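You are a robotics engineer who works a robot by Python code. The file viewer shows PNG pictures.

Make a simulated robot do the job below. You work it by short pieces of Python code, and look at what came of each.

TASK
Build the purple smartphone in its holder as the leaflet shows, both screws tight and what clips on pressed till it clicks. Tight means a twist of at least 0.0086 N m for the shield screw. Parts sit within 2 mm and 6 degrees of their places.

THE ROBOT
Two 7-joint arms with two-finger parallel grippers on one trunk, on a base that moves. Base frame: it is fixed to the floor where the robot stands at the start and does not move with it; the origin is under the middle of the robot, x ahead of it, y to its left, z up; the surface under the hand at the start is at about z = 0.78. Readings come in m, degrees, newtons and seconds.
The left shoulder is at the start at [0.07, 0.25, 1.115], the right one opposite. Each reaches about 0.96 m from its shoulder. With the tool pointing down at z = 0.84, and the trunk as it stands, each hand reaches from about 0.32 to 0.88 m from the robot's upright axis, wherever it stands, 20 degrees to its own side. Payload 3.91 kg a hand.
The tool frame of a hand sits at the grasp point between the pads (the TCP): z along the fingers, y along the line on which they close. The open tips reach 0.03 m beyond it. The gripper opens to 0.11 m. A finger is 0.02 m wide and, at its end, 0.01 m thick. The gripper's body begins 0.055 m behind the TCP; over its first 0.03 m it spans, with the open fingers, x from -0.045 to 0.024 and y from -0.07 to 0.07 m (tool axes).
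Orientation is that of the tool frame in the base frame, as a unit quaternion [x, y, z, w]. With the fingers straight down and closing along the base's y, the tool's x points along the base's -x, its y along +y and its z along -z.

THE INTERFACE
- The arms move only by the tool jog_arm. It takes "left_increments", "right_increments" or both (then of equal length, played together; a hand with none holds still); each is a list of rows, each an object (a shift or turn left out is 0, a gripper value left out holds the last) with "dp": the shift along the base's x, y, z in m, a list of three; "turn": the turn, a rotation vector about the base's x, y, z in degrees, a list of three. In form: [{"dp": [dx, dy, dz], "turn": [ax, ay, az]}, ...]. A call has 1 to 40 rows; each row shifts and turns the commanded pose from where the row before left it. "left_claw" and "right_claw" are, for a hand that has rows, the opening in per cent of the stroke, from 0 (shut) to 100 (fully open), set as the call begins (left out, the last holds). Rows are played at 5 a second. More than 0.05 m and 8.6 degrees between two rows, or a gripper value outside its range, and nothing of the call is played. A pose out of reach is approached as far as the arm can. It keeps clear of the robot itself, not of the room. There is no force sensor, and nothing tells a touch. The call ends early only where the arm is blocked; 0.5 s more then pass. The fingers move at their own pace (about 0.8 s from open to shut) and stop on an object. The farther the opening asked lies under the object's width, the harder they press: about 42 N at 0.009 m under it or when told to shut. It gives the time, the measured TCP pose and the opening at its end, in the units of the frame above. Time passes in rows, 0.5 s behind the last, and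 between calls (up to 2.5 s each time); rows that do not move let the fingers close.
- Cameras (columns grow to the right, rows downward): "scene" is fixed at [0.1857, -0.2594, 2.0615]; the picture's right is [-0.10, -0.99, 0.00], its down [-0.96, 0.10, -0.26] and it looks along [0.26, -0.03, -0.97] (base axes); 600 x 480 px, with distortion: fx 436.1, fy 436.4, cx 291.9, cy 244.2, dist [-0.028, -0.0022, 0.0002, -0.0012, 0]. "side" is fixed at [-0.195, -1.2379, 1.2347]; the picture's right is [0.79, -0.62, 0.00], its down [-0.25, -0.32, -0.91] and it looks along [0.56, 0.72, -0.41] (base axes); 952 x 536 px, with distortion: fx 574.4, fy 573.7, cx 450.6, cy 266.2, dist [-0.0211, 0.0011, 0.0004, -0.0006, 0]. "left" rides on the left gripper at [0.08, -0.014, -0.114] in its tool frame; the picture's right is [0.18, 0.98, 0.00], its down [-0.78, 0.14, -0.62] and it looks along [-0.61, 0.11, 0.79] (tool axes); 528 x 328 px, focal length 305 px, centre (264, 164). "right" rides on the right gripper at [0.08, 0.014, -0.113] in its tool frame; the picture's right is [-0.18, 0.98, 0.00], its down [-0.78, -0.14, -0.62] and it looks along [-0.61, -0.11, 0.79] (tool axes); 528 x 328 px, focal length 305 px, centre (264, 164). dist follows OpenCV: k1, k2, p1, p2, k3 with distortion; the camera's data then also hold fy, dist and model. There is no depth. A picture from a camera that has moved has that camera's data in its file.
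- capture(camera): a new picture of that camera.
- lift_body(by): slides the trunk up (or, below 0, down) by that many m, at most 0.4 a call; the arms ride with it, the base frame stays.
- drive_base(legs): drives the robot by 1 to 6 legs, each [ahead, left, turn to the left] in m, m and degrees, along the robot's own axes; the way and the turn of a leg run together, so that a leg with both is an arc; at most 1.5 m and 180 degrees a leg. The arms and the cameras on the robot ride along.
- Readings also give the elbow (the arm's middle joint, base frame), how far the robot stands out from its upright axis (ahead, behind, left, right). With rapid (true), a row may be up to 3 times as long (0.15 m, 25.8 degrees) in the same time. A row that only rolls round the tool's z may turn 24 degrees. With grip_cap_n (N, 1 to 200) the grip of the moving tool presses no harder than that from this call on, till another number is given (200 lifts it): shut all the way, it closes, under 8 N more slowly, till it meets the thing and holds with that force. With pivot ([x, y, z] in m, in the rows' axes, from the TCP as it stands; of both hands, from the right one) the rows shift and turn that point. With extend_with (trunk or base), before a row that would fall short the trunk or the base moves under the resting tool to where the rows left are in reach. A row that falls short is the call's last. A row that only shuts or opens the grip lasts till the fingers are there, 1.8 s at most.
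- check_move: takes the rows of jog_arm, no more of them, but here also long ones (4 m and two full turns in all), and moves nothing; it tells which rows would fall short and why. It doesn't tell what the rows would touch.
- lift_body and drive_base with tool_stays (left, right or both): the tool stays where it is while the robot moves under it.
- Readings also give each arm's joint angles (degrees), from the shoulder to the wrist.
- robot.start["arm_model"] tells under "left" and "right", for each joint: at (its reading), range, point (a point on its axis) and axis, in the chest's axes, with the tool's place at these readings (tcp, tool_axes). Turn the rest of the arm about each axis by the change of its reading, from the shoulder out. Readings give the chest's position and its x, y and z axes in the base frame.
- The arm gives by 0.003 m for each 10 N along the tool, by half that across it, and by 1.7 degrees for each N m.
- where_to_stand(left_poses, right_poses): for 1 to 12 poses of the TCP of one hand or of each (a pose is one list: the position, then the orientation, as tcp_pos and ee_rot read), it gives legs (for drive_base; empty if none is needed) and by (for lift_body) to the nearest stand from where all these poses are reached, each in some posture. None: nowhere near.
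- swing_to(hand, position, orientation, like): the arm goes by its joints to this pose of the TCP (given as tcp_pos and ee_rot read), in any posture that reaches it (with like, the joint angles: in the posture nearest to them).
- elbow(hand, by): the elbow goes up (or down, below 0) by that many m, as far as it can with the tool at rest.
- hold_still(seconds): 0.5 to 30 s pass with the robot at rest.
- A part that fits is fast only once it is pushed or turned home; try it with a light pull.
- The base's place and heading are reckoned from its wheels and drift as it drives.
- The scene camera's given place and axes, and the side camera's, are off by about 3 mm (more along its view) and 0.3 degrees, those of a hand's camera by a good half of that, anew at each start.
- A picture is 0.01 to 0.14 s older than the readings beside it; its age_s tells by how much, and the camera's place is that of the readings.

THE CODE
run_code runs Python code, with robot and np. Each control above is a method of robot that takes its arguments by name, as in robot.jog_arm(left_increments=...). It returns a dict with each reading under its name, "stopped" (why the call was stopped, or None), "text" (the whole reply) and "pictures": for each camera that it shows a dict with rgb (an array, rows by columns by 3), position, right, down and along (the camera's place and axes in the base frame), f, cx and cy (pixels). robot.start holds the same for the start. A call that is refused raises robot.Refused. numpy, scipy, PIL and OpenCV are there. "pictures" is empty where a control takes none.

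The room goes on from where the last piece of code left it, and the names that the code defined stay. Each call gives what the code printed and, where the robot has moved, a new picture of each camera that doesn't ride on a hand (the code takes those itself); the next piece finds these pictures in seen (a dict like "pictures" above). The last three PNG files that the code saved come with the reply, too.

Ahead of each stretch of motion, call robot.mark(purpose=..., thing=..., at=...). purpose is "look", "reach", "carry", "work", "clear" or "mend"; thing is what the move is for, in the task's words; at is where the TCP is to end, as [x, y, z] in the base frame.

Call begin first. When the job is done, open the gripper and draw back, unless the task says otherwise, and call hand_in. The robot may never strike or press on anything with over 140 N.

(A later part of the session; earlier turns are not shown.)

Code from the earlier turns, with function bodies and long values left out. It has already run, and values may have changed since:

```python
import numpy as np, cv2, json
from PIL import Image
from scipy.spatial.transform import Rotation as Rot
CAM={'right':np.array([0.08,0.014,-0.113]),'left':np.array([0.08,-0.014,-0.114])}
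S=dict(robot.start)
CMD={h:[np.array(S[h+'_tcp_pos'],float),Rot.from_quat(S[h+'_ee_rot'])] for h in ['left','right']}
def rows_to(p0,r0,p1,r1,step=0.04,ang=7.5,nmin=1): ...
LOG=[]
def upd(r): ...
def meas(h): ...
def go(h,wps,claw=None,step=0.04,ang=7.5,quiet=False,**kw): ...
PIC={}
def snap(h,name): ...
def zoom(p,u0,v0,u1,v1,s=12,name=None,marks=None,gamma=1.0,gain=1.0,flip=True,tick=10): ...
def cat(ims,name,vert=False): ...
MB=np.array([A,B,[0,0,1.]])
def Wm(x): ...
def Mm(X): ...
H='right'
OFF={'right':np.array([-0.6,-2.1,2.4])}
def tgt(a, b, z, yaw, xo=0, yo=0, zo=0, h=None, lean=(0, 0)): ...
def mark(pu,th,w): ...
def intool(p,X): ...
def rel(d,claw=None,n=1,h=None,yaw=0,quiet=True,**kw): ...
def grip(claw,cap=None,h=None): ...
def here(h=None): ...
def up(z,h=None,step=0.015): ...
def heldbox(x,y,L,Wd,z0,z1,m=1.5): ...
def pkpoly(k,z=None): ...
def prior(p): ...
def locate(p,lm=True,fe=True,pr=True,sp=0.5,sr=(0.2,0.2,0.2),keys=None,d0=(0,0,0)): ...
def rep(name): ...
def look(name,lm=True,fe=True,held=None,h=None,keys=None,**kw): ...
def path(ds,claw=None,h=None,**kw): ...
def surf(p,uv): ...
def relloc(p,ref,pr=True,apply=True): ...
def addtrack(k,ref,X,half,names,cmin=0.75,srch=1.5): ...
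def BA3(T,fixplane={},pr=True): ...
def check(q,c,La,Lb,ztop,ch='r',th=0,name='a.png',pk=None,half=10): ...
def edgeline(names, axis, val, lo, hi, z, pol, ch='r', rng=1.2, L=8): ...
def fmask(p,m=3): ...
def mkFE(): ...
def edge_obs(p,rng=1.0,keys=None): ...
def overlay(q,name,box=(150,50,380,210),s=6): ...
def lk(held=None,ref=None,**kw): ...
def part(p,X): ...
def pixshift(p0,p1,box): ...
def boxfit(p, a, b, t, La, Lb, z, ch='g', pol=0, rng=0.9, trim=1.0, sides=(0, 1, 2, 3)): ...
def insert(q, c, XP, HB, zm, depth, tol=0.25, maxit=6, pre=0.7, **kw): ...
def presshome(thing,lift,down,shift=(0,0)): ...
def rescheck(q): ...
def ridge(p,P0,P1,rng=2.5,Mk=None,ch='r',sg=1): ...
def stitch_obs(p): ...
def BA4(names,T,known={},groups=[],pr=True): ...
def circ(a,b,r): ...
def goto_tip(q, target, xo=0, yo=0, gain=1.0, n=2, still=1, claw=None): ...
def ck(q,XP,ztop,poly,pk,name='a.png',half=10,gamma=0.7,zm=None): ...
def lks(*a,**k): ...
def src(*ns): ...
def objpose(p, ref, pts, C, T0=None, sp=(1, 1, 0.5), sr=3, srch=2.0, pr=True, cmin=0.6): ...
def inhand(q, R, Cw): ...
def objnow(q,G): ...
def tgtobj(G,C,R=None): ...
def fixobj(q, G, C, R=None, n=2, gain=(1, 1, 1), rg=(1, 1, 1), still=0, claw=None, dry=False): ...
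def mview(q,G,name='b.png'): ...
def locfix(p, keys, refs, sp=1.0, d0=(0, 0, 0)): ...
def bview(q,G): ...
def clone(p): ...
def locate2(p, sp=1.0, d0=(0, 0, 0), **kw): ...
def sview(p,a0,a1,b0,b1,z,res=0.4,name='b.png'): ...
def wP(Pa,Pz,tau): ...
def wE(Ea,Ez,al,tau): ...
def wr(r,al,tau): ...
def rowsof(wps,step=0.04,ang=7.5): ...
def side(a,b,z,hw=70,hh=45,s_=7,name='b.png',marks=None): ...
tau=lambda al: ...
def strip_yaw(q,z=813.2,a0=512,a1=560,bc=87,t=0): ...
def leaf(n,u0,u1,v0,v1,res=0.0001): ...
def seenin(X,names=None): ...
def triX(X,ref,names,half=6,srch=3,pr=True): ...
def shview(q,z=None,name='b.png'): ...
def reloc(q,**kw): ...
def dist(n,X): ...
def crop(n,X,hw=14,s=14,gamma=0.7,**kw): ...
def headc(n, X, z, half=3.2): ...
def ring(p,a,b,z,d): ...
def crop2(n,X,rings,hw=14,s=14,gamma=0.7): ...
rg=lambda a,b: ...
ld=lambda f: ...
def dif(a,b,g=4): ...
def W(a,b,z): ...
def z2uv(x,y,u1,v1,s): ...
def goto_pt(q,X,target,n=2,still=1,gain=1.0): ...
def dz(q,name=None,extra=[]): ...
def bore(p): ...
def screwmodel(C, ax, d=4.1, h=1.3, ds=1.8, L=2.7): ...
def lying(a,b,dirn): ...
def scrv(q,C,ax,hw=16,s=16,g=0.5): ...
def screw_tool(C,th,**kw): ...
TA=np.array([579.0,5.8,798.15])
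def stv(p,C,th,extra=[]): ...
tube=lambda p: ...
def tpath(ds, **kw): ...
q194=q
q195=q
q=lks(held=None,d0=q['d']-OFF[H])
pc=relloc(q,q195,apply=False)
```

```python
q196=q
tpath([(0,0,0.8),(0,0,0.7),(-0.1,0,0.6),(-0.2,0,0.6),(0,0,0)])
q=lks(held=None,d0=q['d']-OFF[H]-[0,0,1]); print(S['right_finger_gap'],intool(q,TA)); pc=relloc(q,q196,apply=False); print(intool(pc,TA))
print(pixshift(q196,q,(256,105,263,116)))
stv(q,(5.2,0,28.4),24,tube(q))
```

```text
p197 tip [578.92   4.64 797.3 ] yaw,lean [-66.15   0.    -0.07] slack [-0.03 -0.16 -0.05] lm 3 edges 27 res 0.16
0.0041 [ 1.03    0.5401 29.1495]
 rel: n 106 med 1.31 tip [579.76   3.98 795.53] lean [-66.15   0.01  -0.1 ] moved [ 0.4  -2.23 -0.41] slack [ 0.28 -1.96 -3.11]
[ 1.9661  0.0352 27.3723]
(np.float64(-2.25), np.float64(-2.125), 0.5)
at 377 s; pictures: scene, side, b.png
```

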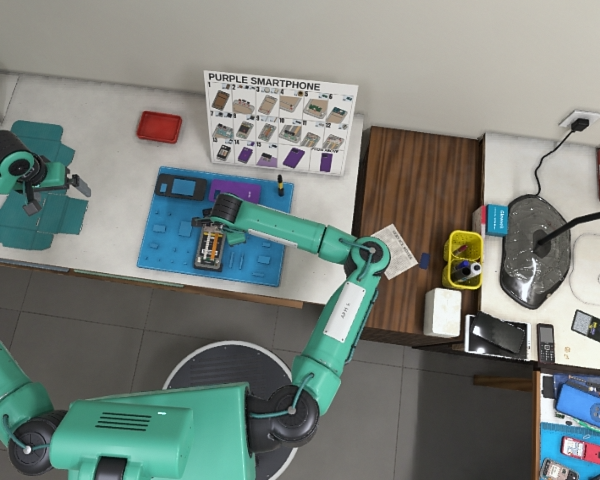

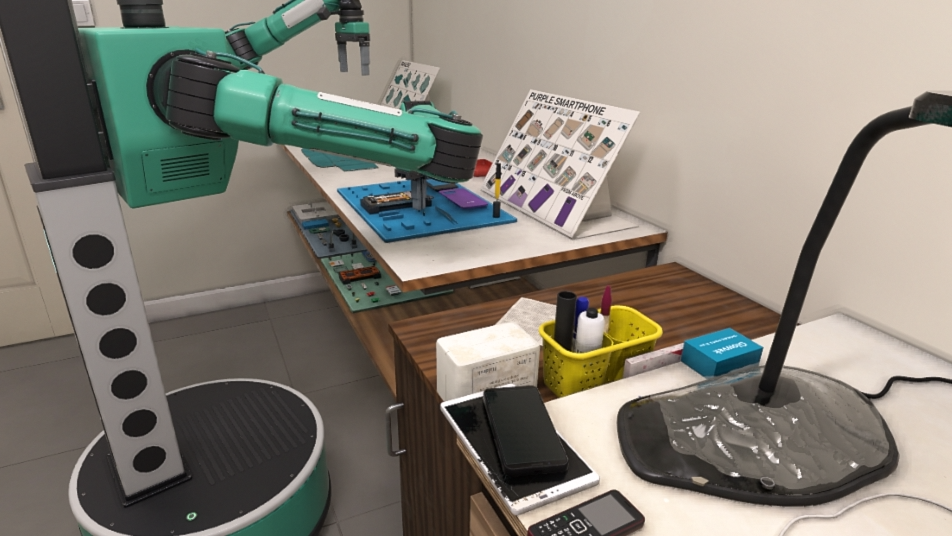

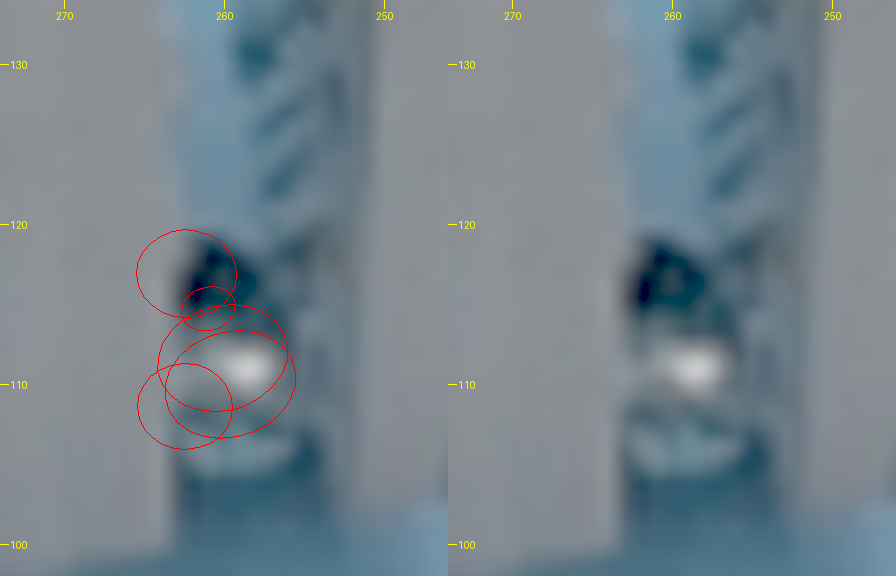

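```python
q197=q
tpath([(-0.4,0,0.35),(-0.4,0,0.3),(-0.35,0,0.25),(0,0,0)])
q=lks(held=None,d0=q['d']-OFF[H]); print(S['right_finger_gap'],intool(q,TA)); pc=relloc(q,q197,apply=False); print(intool(pc,TA))
cat([zoom(p,248,98,272,124,16,gamma=0.45,marks=m) for p,m in ((q197,[]),(q,[]),(q,screw_tool((6.3,0,28.5),65)+tube(q)))],'b.png')
```

```text
p198 tip [579.01   3.91 797.7 ] yaw,lean [-66.15   0.03  -0.13] slack [-0.41  0.16 -0.55] lm 3 edges 26 res 0.14
0.0042 [ 1.7317  0.7573 29.5436]
 rel: n 135 med 1.33 tip [578.86   4.05 797.99] lean [-66.13   0.07  -0.01] moved [-0.06 -0.59  0.69] slack [-0.53  0.46 -0.21]
[ 1.5485  0.8355 29.8396]
at 379 s; pictures: scene, side, b.png
```

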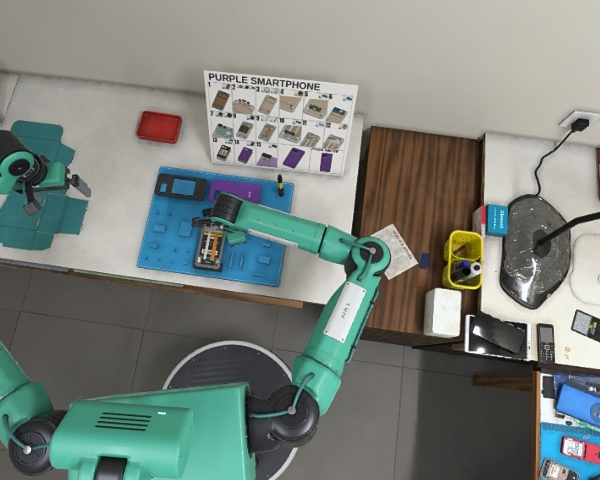

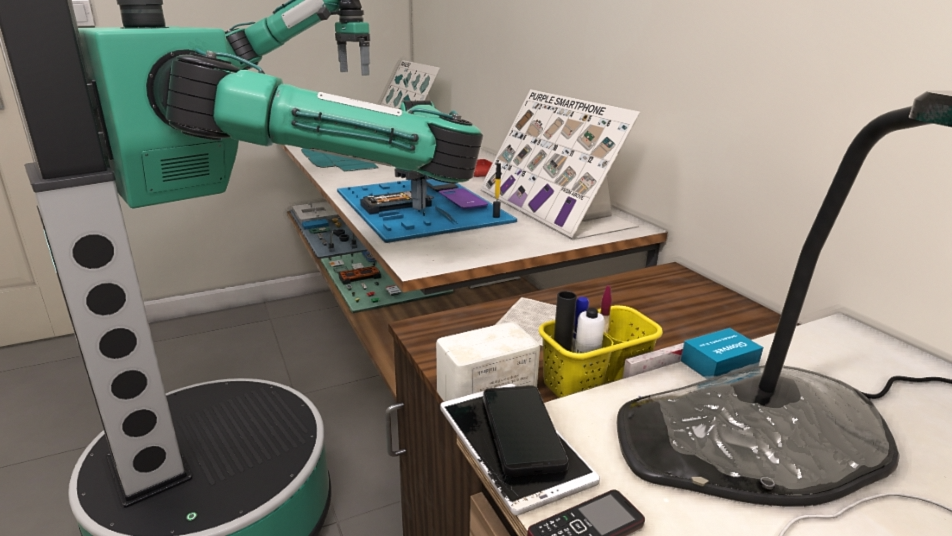

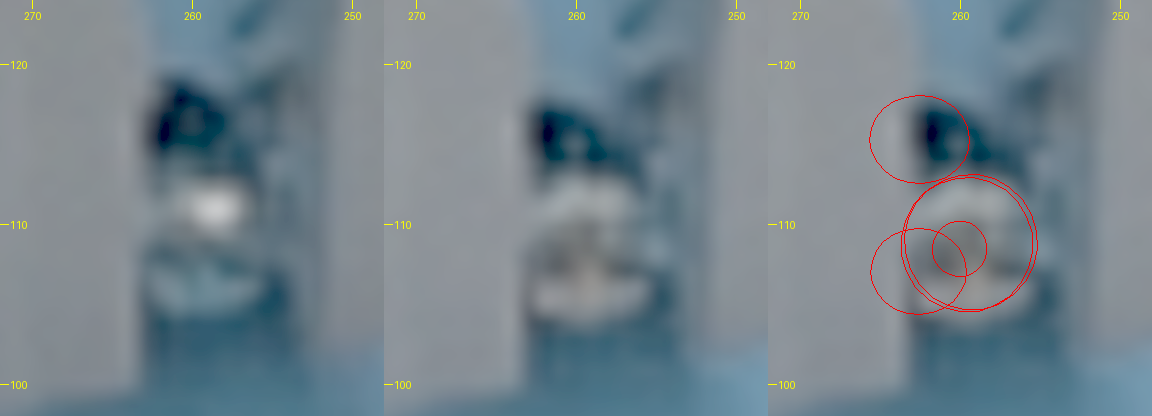

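```python
q198=q
tpath([(-0.45,0.2,0.2),(-0.45,0.2,0.15),(-0.4,0.15,0.1),(0,0,0)])
q=lks(held=None,d0=q['d']-OFF[H]); print(S['right_finger_gap'],intool(q,TA)); pc=relloc(q,q198,apply=False); print(intool(pc,TA))
cat([zoom(p,248,96,272,122,16,gamma=0.45,marks=m) for p,m in ((q198,[]),(q,[]),(q,screw_tool((6.3,0,28.5),75)+tube(q)))],'b.png')
```

```text
p199 tip [580.6    2.29 798.55] yaw,lean [-66.16   0.06  -0.31] slack [ 0.14 -0.49 -0.15] lm 4 edges 25 res 0.11
0.0039 [ 3.8572 -0.0415 30.3814]
 rel: n 154 med 3.58 tip [580.48   2.38 798.65] lean [-66.19  -0.03  -0.14] moved [ 1.47 -1.53  0.95] slack [ 0.44 -0.57  0.5 ]
[ 3.7301  0.0292 30.4902]
at 380 s; pictures: scene, side, b.png
```

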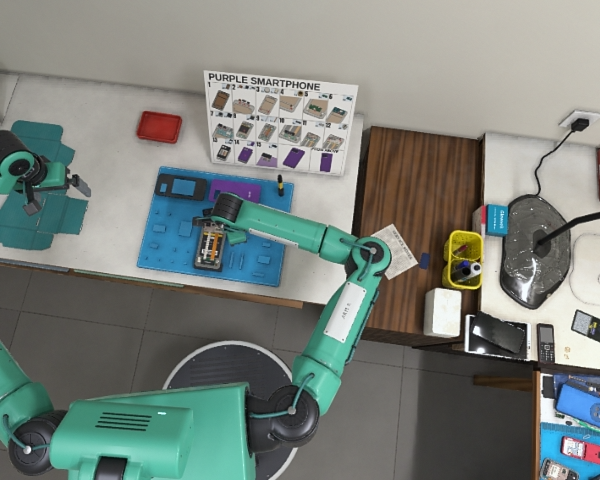

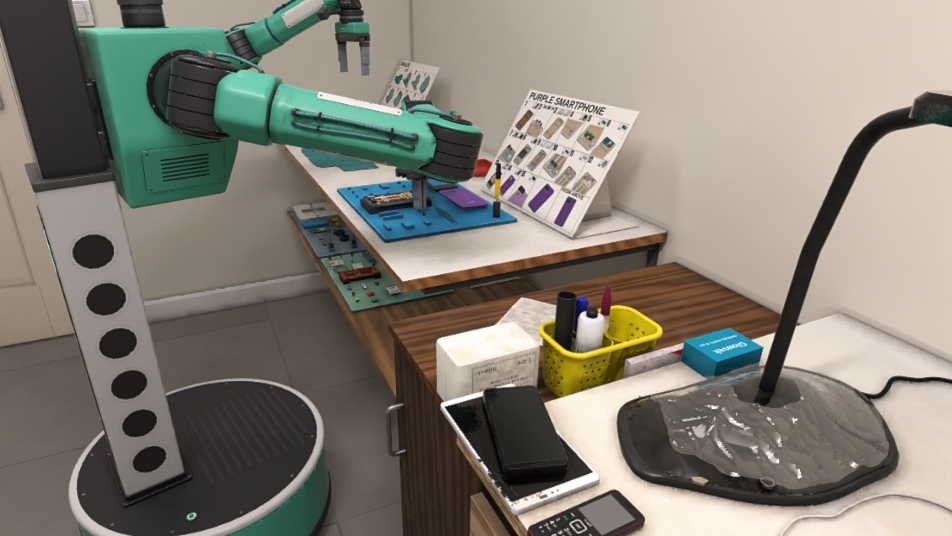

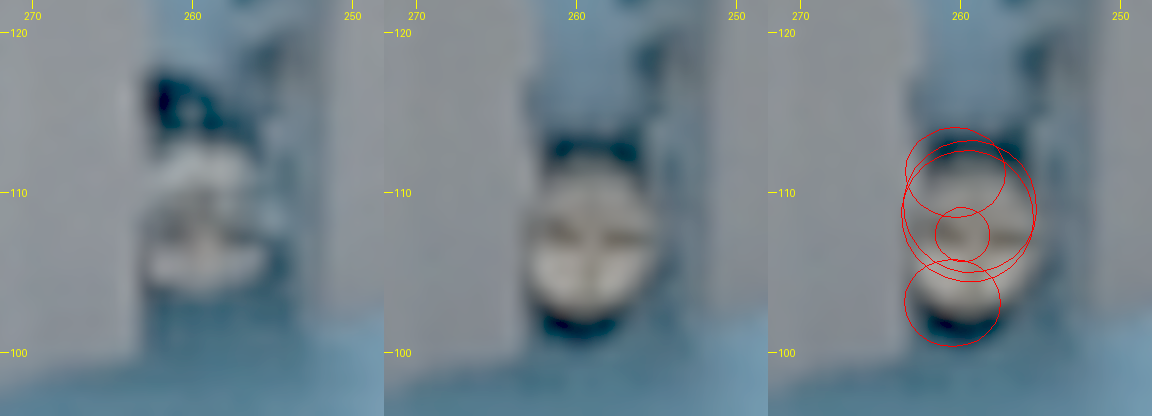

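```python
q199=q
tpath([(-0.4,0,0),(-0.35,0,0),(-0.3,0,0),(0,0,0)])
q=lks(held=None,d0=q['d']-OFF[H]); print(S['right_finger_gap'],intool(q,TA)); pc=relloc(q,q199,apply=False); print(intool(pc,TA))
cat([zoom(p,248,94,272,120,16,gamma=0.45,marks=m) for p,m in ((q199,[]),(q,[]),(q,screw_tool((7.3,0,28.6),90)+tube(q)))],'b.png')
cat([zoom(p,248,94,272,120,16,gamma=0.45) for p in (PIC['p168'],PIC['p169'])],'c.png')
```

```text
p200 tip [581.61   1.71 798.63] yaw,lean [-66.13   0.08  -0.38] slack [ 0.72 -0.11 -0.07] lm 4 edges 24 res 0.15
0.0039 [ 4.7937 -0.7286 30.4486]
 rel: n 137 med 1.69 tip [581.52   1.77 798.77] lean [-66.16   0.1   -0.37] moved [ 0.92 -0.52  0.22] slack [0.5  0.44 0.22]
[ 4.708  -0.6753 30.5925]
at 382 s; pictures: scene, side, b.png, c.png
```

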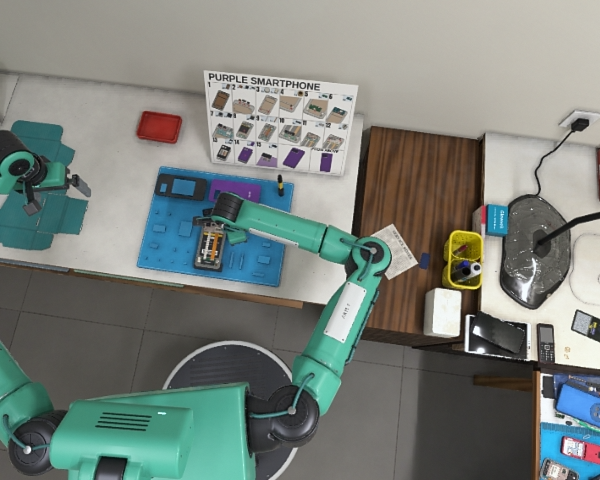

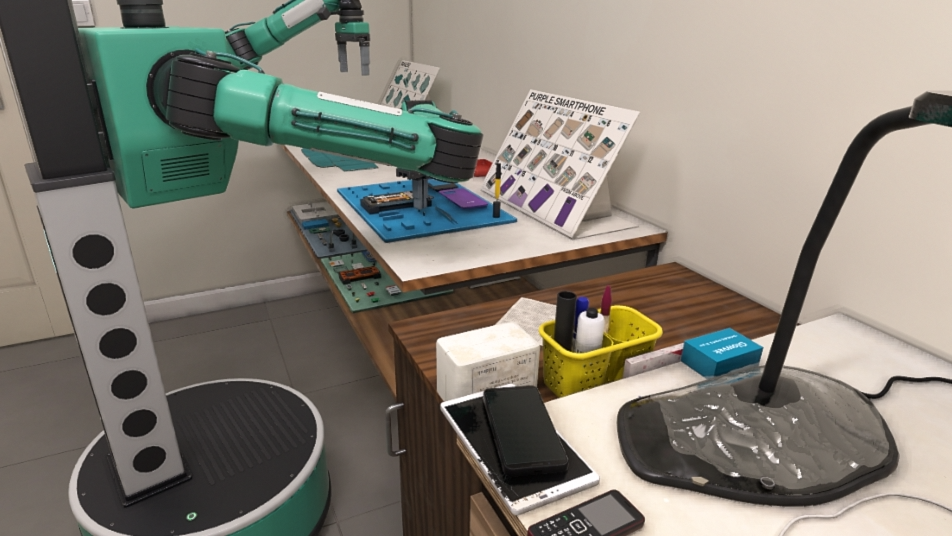

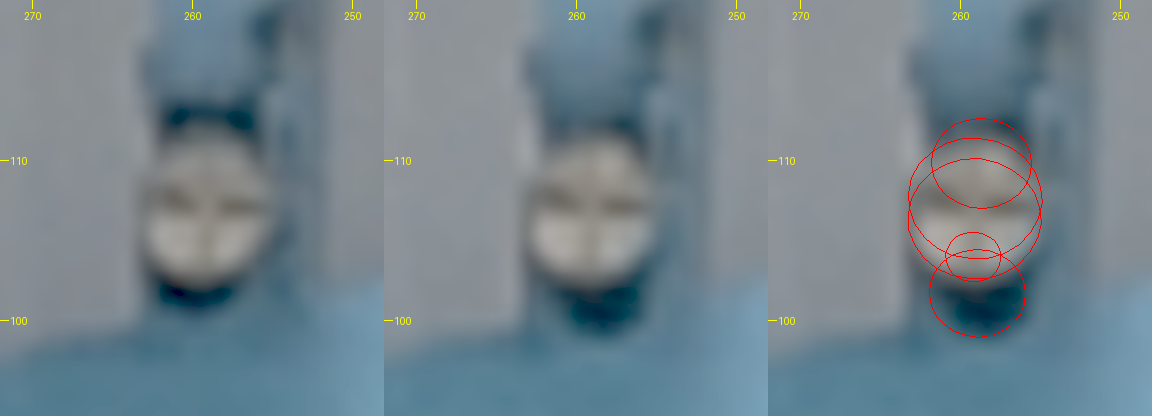

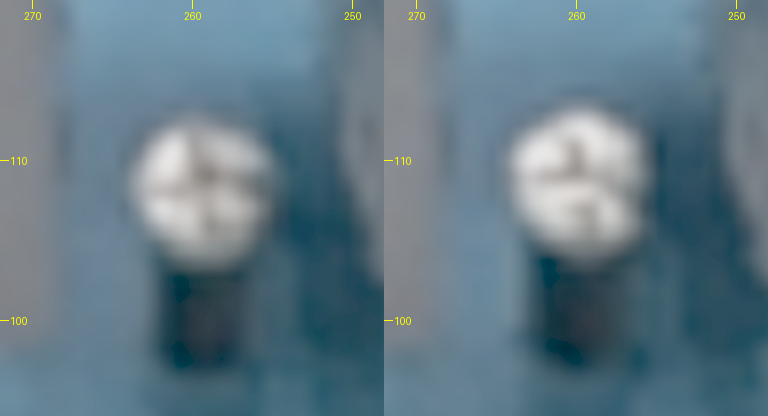

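```python
q200=q
tpath([(-0.3,-0.15,0),(-0.3,-0.15,0),(-0.25,-0.1,0),(0,0,0)])
q=lks(held=None,d0=q['d']-OFF[H]); print(S['right_finger_gap'],intool(q,TA))
cat([zoom(p,248,94,272,120,16,gamma=0.45,marks=m) for p,m in ((q200,[]),(q,[]),(q,screw_tool((7.3,0,28.6),105)+tube(q)))],'b.png')
```

```text
p201 tip [581.72   0.93 798.66] yaw,lean [-66.12   0.1   -0.44] slack [ 0.86  0.05 -0.04] lm 4 edges 22 res 0.16
0.0039 [ 5.5571 -0.5133 30.4637]
at 383 s; pictures: scene, side, b.png
```

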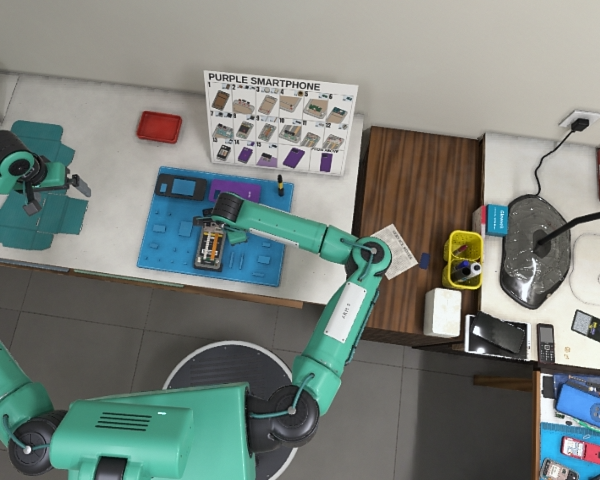

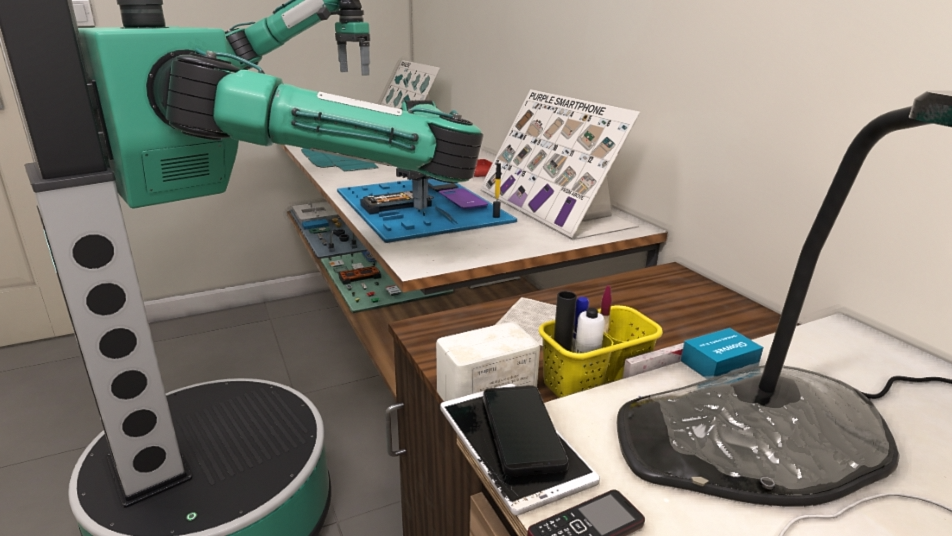

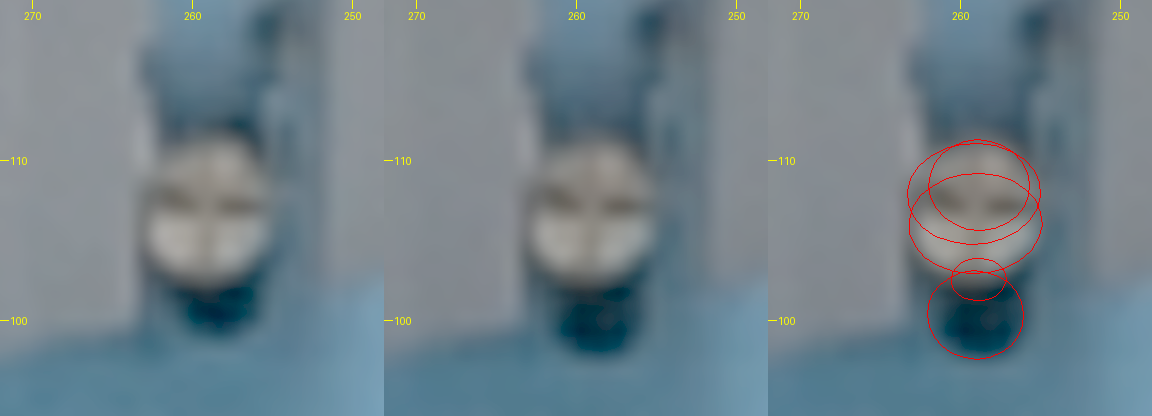

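```python
print(CMD.keys(),CAM); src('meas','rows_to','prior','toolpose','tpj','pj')
def lpose(Pc,az,pitch):
    # left tool pose with its camera (on the underside) at Pc, fingers pointing along azimuth az (mat frame), pitched down
    f=np.array([np.cos(np.radians(az)),np.sin(np.radians(az)),0]); c,s=np.cos(np.radians(pitch)),np.sin(np.radians(pitch))
    z=f*c+[0,0,-s]; x=-f*s+[0,0,-c]; y=np.cross(z,x); Rm_=np.c_[x,y,z]
    tcp=np.array(Pc,float)-Rm_@np.array([80,-14,-114.]); print('tcp',tcp.round(0),'tips',(tcp+30*z).round(0))
    return Wm(tcp),Rot.from_matrix(MB.T@Rm_)
LP=lpose((585,285,838),-90,25)
print(robot.where_to_stand(left_poses=[list(LP[0])+list(LP[1].as_quat())])['text'][:400])
```

```text
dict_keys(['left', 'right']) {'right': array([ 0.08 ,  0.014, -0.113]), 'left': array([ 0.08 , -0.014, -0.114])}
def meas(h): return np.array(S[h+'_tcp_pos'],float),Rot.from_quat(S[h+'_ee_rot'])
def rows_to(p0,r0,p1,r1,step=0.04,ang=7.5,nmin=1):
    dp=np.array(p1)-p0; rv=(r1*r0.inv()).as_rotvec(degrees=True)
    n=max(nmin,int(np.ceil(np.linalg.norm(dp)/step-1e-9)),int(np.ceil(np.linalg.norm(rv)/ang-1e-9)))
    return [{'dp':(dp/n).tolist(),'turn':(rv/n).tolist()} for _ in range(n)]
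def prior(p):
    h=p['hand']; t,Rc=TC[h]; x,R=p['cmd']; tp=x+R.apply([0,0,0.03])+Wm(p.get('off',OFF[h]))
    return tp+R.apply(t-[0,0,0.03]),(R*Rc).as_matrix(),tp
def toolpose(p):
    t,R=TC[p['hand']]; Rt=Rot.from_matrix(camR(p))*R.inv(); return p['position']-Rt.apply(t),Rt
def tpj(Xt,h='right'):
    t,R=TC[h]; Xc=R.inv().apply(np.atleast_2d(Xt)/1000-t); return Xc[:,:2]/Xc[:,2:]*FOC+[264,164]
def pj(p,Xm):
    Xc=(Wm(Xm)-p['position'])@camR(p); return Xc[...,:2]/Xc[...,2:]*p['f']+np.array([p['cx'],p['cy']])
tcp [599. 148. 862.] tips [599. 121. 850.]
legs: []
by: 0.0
at 383 s; pictures: scene, side
```

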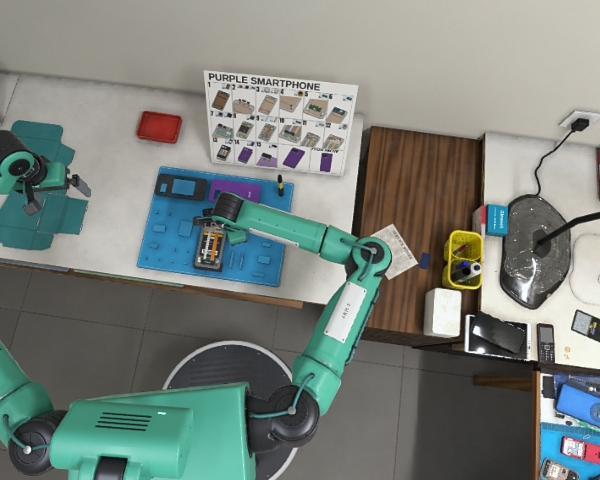

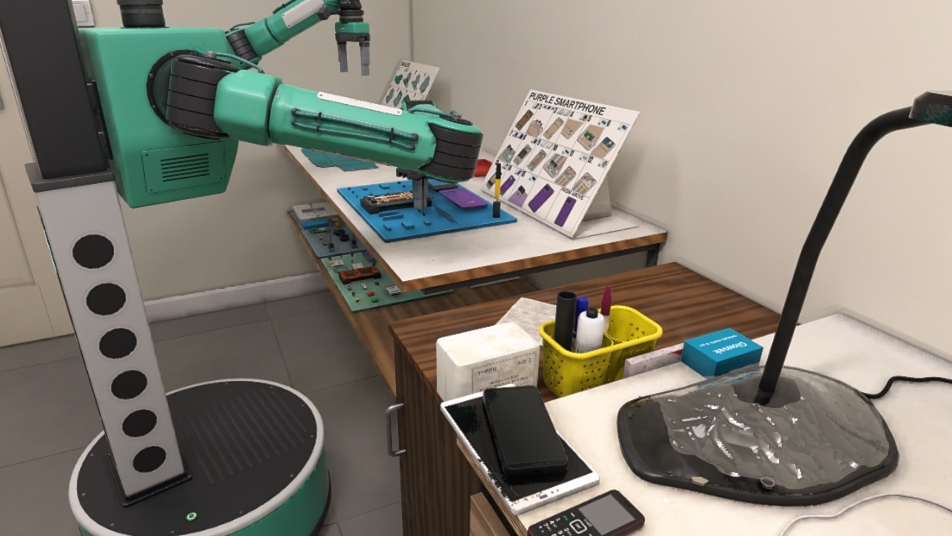

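```python
def rowsh(h,wps,step=0.04,ang=8.4):
    p0,r0=CMD[h]; rows=[]
    for w in wps:
        rows+=rows_to(p0,r0,np.array(w[0]),w[1],w[2] if len(w)>2 else step,ang); p0,r0=np.array(w[0]),w[1]
    return rows
def play2(rl,rr,dry=False,**kw):
    n=max(len(rl),len(rr)); rl=rl+[{'dp':[0,0,0]}]*(n-len(rl)); rr=rr+[{'dp':[0,0,0]}]*(n-len(rr))
    if dry: print(n,robot.check_move(left_increments=rl,right_increments=rr)['text'][:500]); return
    r=robot.jog_arm(left_increments=rl,right_increments=rr,**kw); upd(r)
    for h,rows in (('left',rl),('right',rr)):
        for row in rows:
            CMD[h][0]=CMD[h][0]+np.array(row.get('dp',[0,0,0])); CMD[h][1]=Rot.from_rotvec(row.get('turn',[0,0,0]),degrees=True)*CMD[h][1]
        p,R=meas(h); LOG.append((h,CMD[h][0].copy(),CMD[h][1],p,R,S[h+'_finger_gap'],S['clock']))
        print(h,'t',S['clock'],'err mm',((p-CMD[h][0])*1000).round(1),'rot err',(R*CMD[h][1].inv()).as_rotvec(degrees=True).round(2),'gap',S[h+'_finger_gap'],'elbow',S[h+'_elbow'],'stopped',r['stopped'])
    return r
print(CMD['left'][0],meas('left')[0],(CMD['left'][1]*meas('left')[1].inv()).as_rotvec(degrees=True))
LW1=(Wm([590,215,965]),LP[1]); LW2=(LP[0]+Wm([0,18,30]),LP[1],0.025)
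RL=rowsh('left',[LW1,LW2,LP+(0.015,)])
OFF[H]=np.array([1.0,-0.5,1.8])
WI=tgt(590,62,838,-76,7.3,0)
RR=rowsh('right',[up(806,step=0.003),tgt(581,15,825,-69,7.3,0)+(0.006,),WI+(0.006,)])
play2(RL,RR,dry=True)
```

```text
[0.6191 0.2477 1.1101] [0.62   0.2487 1.1099] [0. 0. 0.]
21 every row is in reach
at 383 s; pictures: scene, side
```

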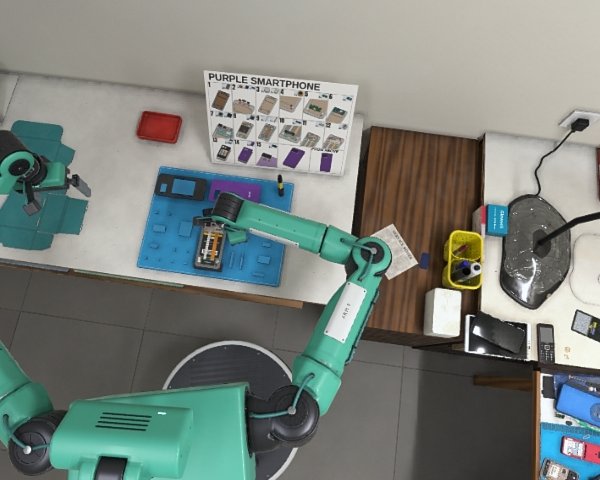

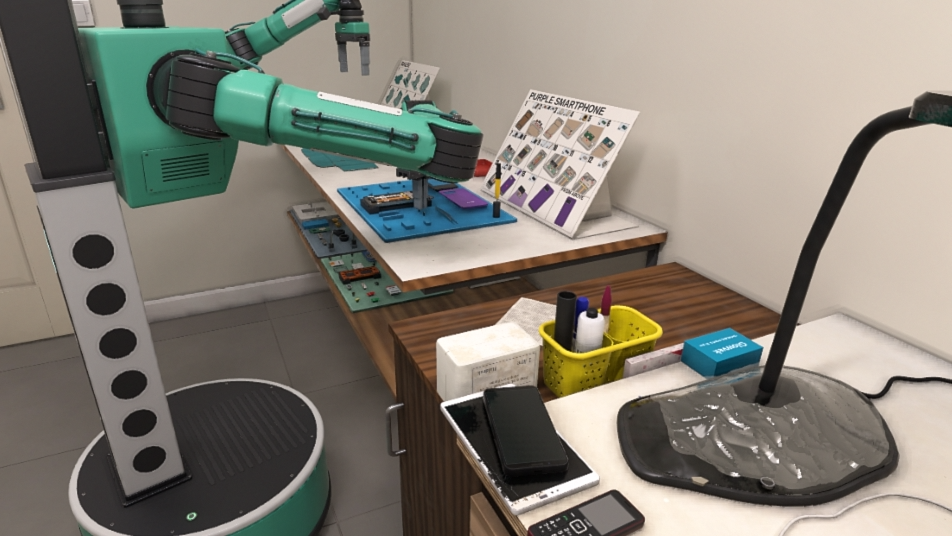

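```python
WI=tgt(590,82,838,-76,7.3,0)
RL=rowsh('left',[LW1,LW2,(LP[0]+[0,0,0.012],LP[1],0.012)])
RR=rowsh('right',[up(806,step=0.003),tgt(581,15,825,-69,7.3,0)+(0.006,),WI+(0.0045,)])
print(len(RL),len(RR))
robot.mark(purpose='look',thing='shield screw',at=[round(float(x),4) for x in LP[0]])
play2(RL,RR)
q=lks(held=None); pl=snap('left','l1')
Image.fromarray(pl['rgb']).resize((1056,656),Image.LANCZOS).save('a.png')
zoom(q,248,94,272,120,16,'b.png',gamma=0.45)
side(590,200,850,hw=80,hh=60,s_=6,name='c.png')
```

```text
21 23
left t 388.7 err mm [-0.5  0.1  0.4] rot err [-0.2   0.24  0.09] gap 0.1102 elbow [0.3721, 0.4042, 0.9057] stopped None
right t 388.7 err mm [ 0.5 -0.5  2.4] rot err [-0.33  0.49 -0.36] gap 0.0039 elbow [0.4324, -0.4021, 1.0395] stopped None
  p202 tip [591.36  74.18 839.24] yaw,lean [-76.21   0.05  -0.96] slack [-0.4  -0.73  1.24] lm 14 edges 53 res 0.58
at 389 s; pictures: scene, side, a.png, b.png, c.png
```

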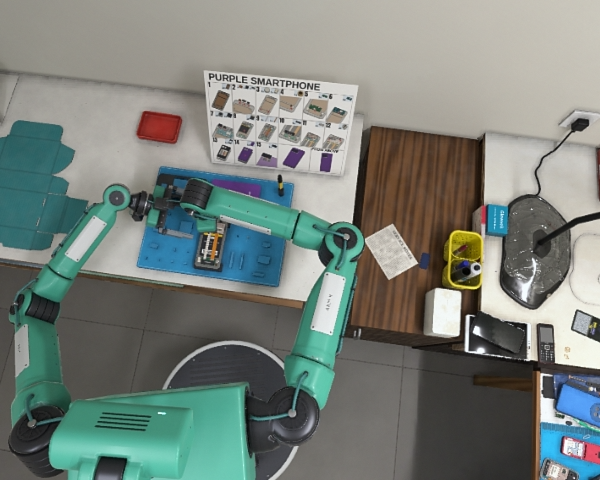

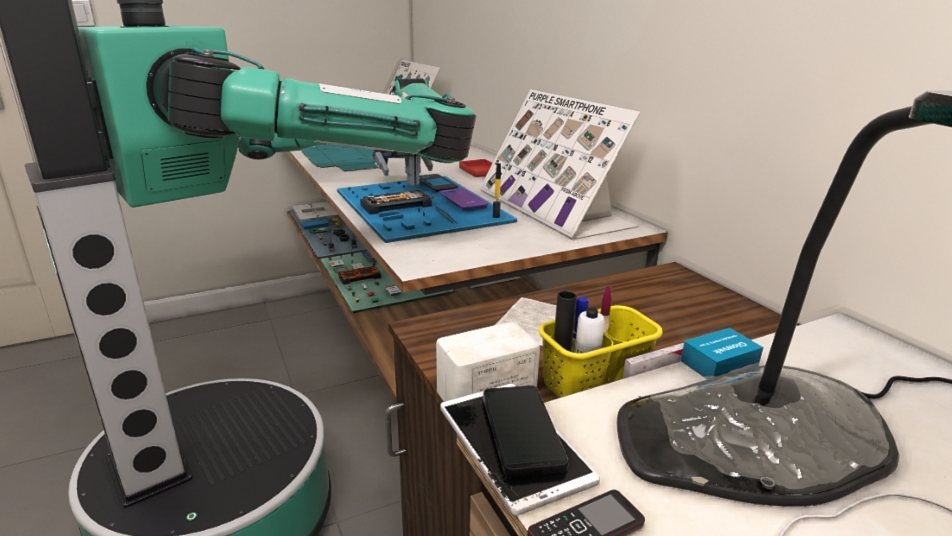

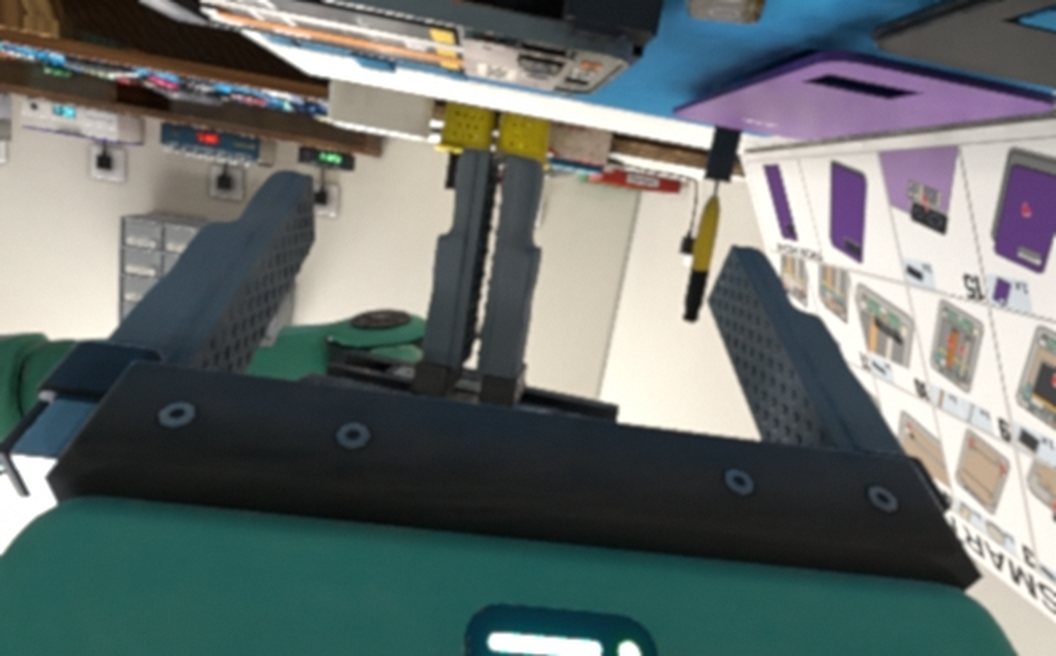

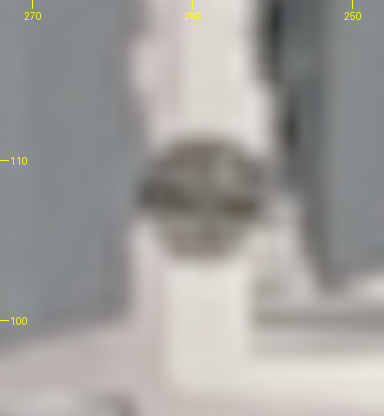

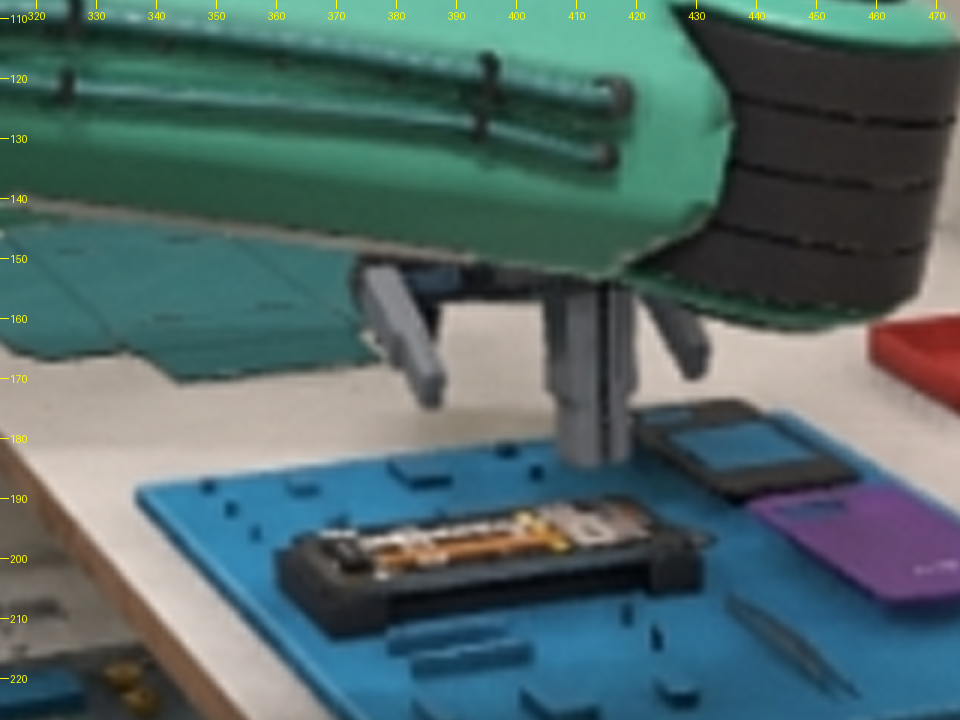

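```python
pl=snap('left','l2')
Image.fromarray(pl['rgb'][::-1,::-1]).resize((1056,656),Image.BICUBIC).save('a.png')
zoom(pl,215,45,290,100,s=14,name='b.png')
q=lk()
Image.fromarray(q['rgb']).resize((1056,656),Image.BICUBIC).save('c.png')
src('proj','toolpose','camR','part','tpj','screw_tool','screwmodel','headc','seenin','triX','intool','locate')
```

```text
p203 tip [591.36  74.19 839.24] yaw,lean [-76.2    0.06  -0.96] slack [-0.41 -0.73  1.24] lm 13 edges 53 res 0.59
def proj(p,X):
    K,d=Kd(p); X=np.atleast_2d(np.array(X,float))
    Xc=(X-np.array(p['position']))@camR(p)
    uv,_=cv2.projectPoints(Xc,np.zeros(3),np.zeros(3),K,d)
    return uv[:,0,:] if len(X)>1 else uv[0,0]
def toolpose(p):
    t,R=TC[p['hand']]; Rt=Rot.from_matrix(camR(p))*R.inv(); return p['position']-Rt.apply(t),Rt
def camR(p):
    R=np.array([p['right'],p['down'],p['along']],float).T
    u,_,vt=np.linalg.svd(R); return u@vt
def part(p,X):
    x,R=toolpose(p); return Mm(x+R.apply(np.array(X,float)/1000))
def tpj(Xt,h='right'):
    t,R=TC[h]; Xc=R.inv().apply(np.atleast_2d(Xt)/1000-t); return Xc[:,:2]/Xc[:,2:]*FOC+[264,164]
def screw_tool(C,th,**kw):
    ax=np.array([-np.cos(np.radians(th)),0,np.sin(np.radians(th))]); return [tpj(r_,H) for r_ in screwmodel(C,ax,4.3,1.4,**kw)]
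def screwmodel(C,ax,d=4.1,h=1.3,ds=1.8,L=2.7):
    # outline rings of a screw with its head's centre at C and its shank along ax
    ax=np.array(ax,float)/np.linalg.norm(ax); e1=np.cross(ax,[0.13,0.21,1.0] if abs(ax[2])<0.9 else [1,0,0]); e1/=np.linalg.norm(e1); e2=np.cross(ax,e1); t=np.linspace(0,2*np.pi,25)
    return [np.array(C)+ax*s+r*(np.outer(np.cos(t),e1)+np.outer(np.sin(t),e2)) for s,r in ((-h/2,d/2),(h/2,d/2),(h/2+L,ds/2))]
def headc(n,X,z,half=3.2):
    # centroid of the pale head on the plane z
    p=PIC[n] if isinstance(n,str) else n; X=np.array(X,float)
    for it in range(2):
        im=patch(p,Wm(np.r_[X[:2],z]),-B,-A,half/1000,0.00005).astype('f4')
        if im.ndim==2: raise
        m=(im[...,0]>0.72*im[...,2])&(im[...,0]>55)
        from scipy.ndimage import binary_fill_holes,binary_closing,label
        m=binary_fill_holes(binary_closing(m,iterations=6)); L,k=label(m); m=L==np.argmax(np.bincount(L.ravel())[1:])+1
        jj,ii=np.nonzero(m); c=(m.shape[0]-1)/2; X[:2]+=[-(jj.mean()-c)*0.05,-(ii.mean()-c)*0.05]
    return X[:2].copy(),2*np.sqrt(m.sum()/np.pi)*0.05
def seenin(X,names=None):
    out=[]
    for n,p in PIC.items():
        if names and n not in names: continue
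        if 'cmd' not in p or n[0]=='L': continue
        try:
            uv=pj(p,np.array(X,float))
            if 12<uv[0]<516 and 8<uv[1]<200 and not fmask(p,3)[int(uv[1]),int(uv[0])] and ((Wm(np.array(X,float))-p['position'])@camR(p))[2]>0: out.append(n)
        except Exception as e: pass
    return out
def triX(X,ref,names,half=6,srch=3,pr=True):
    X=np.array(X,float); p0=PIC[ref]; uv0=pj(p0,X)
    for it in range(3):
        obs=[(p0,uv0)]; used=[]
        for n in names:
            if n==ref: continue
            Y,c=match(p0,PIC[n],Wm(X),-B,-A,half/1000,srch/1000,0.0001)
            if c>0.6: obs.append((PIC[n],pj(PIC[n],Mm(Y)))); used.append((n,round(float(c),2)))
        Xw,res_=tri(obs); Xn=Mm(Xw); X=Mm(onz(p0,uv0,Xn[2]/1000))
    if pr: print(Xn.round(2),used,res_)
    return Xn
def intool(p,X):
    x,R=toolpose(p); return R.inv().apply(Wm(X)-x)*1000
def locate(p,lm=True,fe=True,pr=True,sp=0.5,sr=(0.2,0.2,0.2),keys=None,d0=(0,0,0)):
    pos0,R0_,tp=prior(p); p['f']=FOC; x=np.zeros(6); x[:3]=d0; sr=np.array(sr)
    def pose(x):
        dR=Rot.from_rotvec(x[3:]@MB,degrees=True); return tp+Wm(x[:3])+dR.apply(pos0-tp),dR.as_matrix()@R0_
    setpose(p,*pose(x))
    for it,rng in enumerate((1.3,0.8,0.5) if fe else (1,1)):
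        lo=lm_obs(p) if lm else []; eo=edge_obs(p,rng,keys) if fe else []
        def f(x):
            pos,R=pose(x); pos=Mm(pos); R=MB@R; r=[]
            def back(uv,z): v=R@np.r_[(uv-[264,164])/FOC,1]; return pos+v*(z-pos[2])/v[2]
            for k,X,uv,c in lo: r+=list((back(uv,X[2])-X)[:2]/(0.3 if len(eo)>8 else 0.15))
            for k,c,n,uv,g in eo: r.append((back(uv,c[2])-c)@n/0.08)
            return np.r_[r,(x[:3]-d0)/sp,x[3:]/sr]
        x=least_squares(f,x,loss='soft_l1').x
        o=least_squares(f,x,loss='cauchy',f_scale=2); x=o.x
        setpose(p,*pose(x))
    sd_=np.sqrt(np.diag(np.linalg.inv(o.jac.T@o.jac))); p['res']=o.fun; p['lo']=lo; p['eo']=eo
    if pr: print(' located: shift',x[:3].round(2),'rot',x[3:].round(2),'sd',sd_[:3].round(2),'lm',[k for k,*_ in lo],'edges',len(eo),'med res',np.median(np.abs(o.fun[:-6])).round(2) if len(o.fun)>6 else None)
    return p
at 389 s; pictures: a.png, b.png, c.png
```

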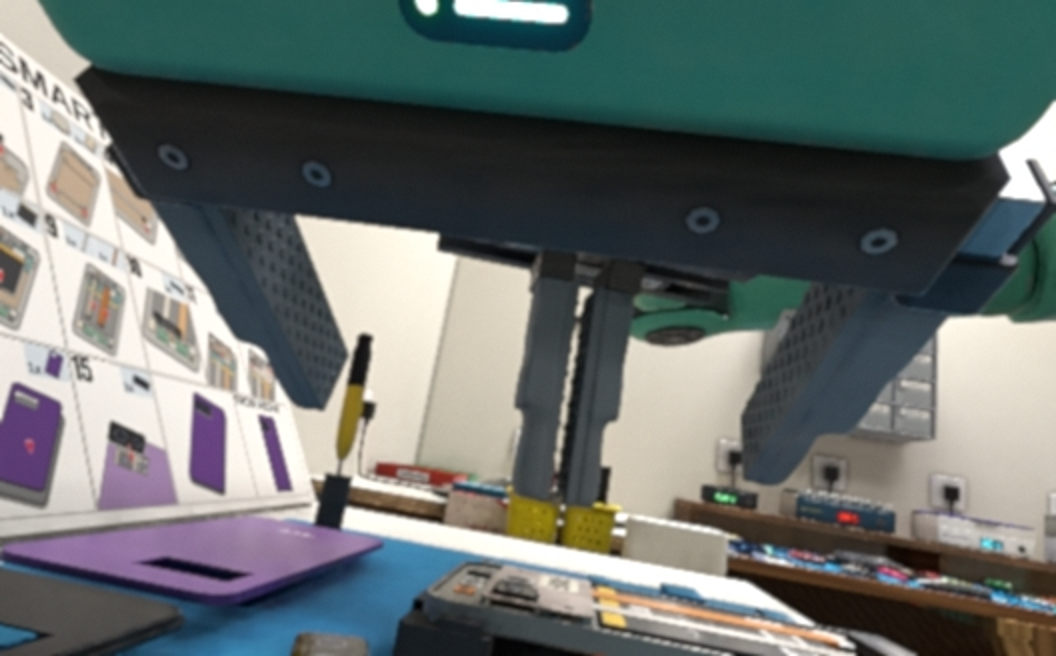

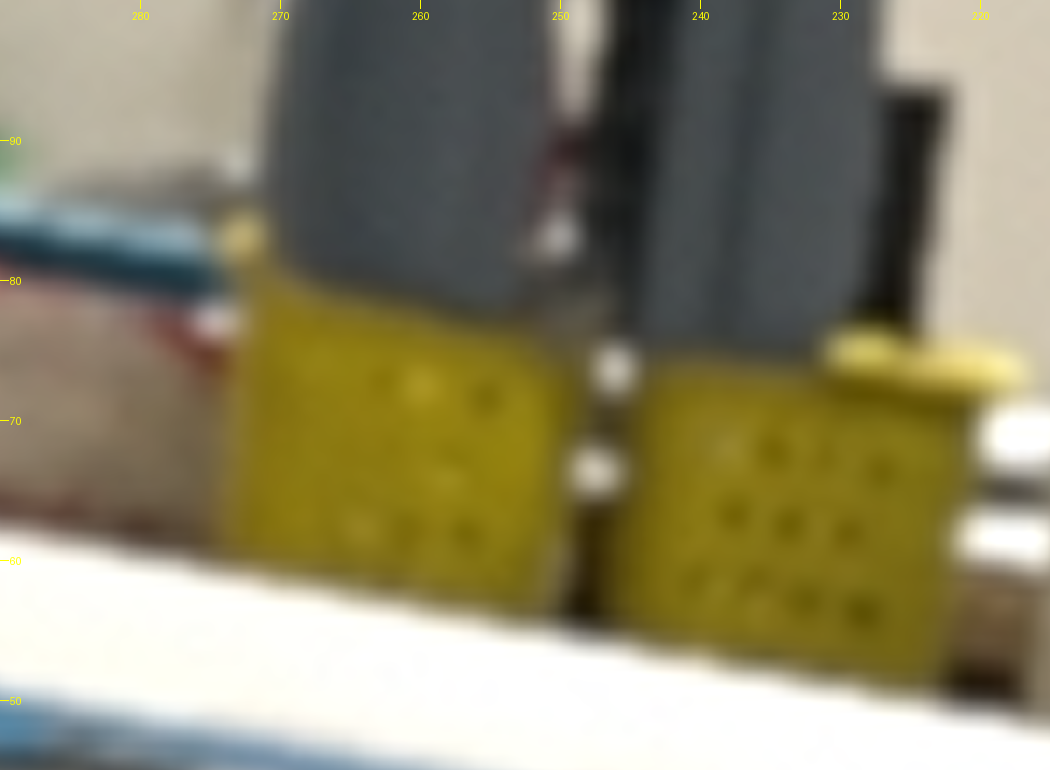

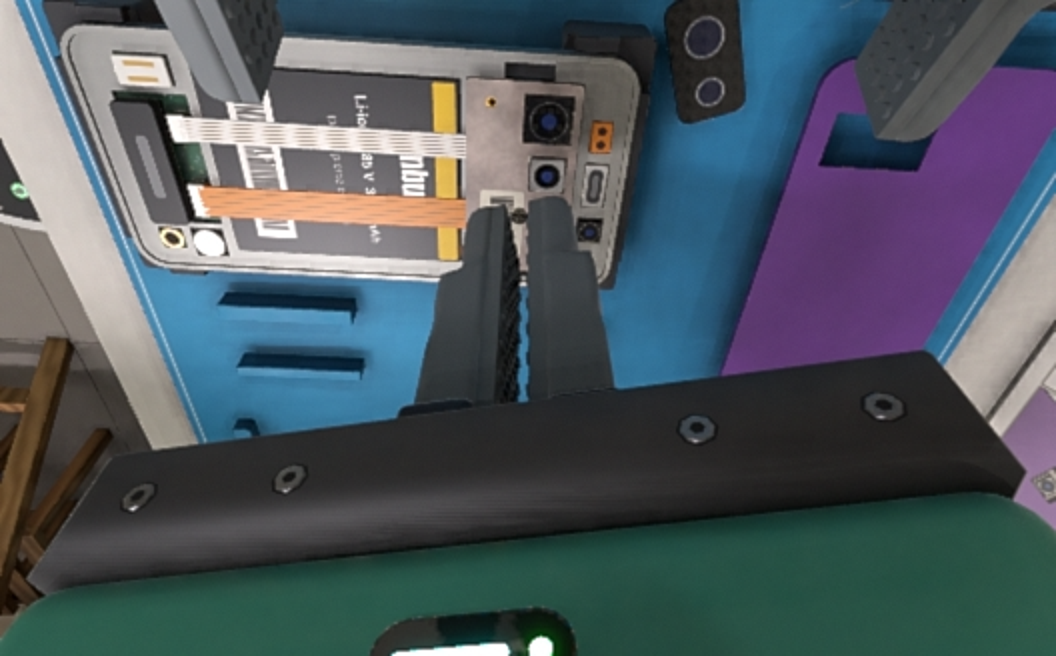

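```python
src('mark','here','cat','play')
HR=np.array([599.85,52.0,812.85]); HL=np.array([580.85,99.9,812.85])
w=tgt(HR[0],HR[1],825.0,-86,xo=7.0)
mark('carry','screw',w[0])
go(H,[w+(0.012,)])
q=lks(); pl=snap('left','l3')
Image.fromarray(pl['rgb'][::-1,::-1]).resize((1056,656),Image.BICUBIC).save('a.png')
zoom(pl,225,30,285,80,s=16,name='b.png')
zoom(q,235,85,285,125,s=20,name='c.png',flip=False)
```

```text
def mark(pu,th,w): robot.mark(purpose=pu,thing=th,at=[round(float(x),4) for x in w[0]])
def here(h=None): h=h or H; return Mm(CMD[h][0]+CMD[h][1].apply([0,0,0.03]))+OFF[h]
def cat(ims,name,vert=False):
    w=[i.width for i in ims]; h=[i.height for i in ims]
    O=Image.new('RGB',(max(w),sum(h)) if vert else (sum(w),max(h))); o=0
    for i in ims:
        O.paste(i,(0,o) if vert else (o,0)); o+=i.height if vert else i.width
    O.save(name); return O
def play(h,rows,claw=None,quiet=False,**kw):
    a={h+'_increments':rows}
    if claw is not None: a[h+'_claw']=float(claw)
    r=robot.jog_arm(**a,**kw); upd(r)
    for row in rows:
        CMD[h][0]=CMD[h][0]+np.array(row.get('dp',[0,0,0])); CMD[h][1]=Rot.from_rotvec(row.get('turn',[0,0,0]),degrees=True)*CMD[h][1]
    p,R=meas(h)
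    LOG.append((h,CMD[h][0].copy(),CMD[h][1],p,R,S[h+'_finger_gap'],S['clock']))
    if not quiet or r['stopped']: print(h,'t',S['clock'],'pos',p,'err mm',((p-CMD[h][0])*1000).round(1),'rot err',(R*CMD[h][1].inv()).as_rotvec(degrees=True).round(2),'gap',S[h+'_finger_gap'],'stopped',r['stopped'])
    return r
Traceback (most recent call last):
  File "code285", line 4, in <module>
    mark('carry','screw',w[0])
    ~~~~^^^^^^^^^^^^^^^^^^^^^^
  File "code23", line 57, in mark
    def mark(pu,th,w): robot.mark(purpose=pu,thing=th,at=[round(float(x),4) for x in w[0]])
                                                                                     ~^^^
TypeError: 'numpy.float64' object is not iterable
at 389 s; pictures: none, as the robot has not moved
```

```python
mark('carry','screw',w)
go(H,[w+(0.012,)])
q=lks(); pl=snap('left','l3')
Image.fromarray(pl['rgb'][::-1,::-1]).resize((1056,656),Image.BICUBIC).save('a.png')
zoom(pl,225,30,285,80,s=16,name='b.png')
zoom(q,235,85,285,125,s=20,name='c.png',flip=False)
```

```text
right t 390.3 pos [ 0.5932 -0.0975  0.8551] err mm [0.3 1.3 1.9] rot err [-0.24  0.1  -0.18] gap 0.0039 stopped None
  p204 tip [600.13  43.78 825.96] yaw,lean [-85.95  -0.18  -0.73] slack [-0.21 -1.23  0.96] lm 21 edges 30 res 0.35
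at 391 s; pictures: scene, side, a.png, b.png, c.png
```

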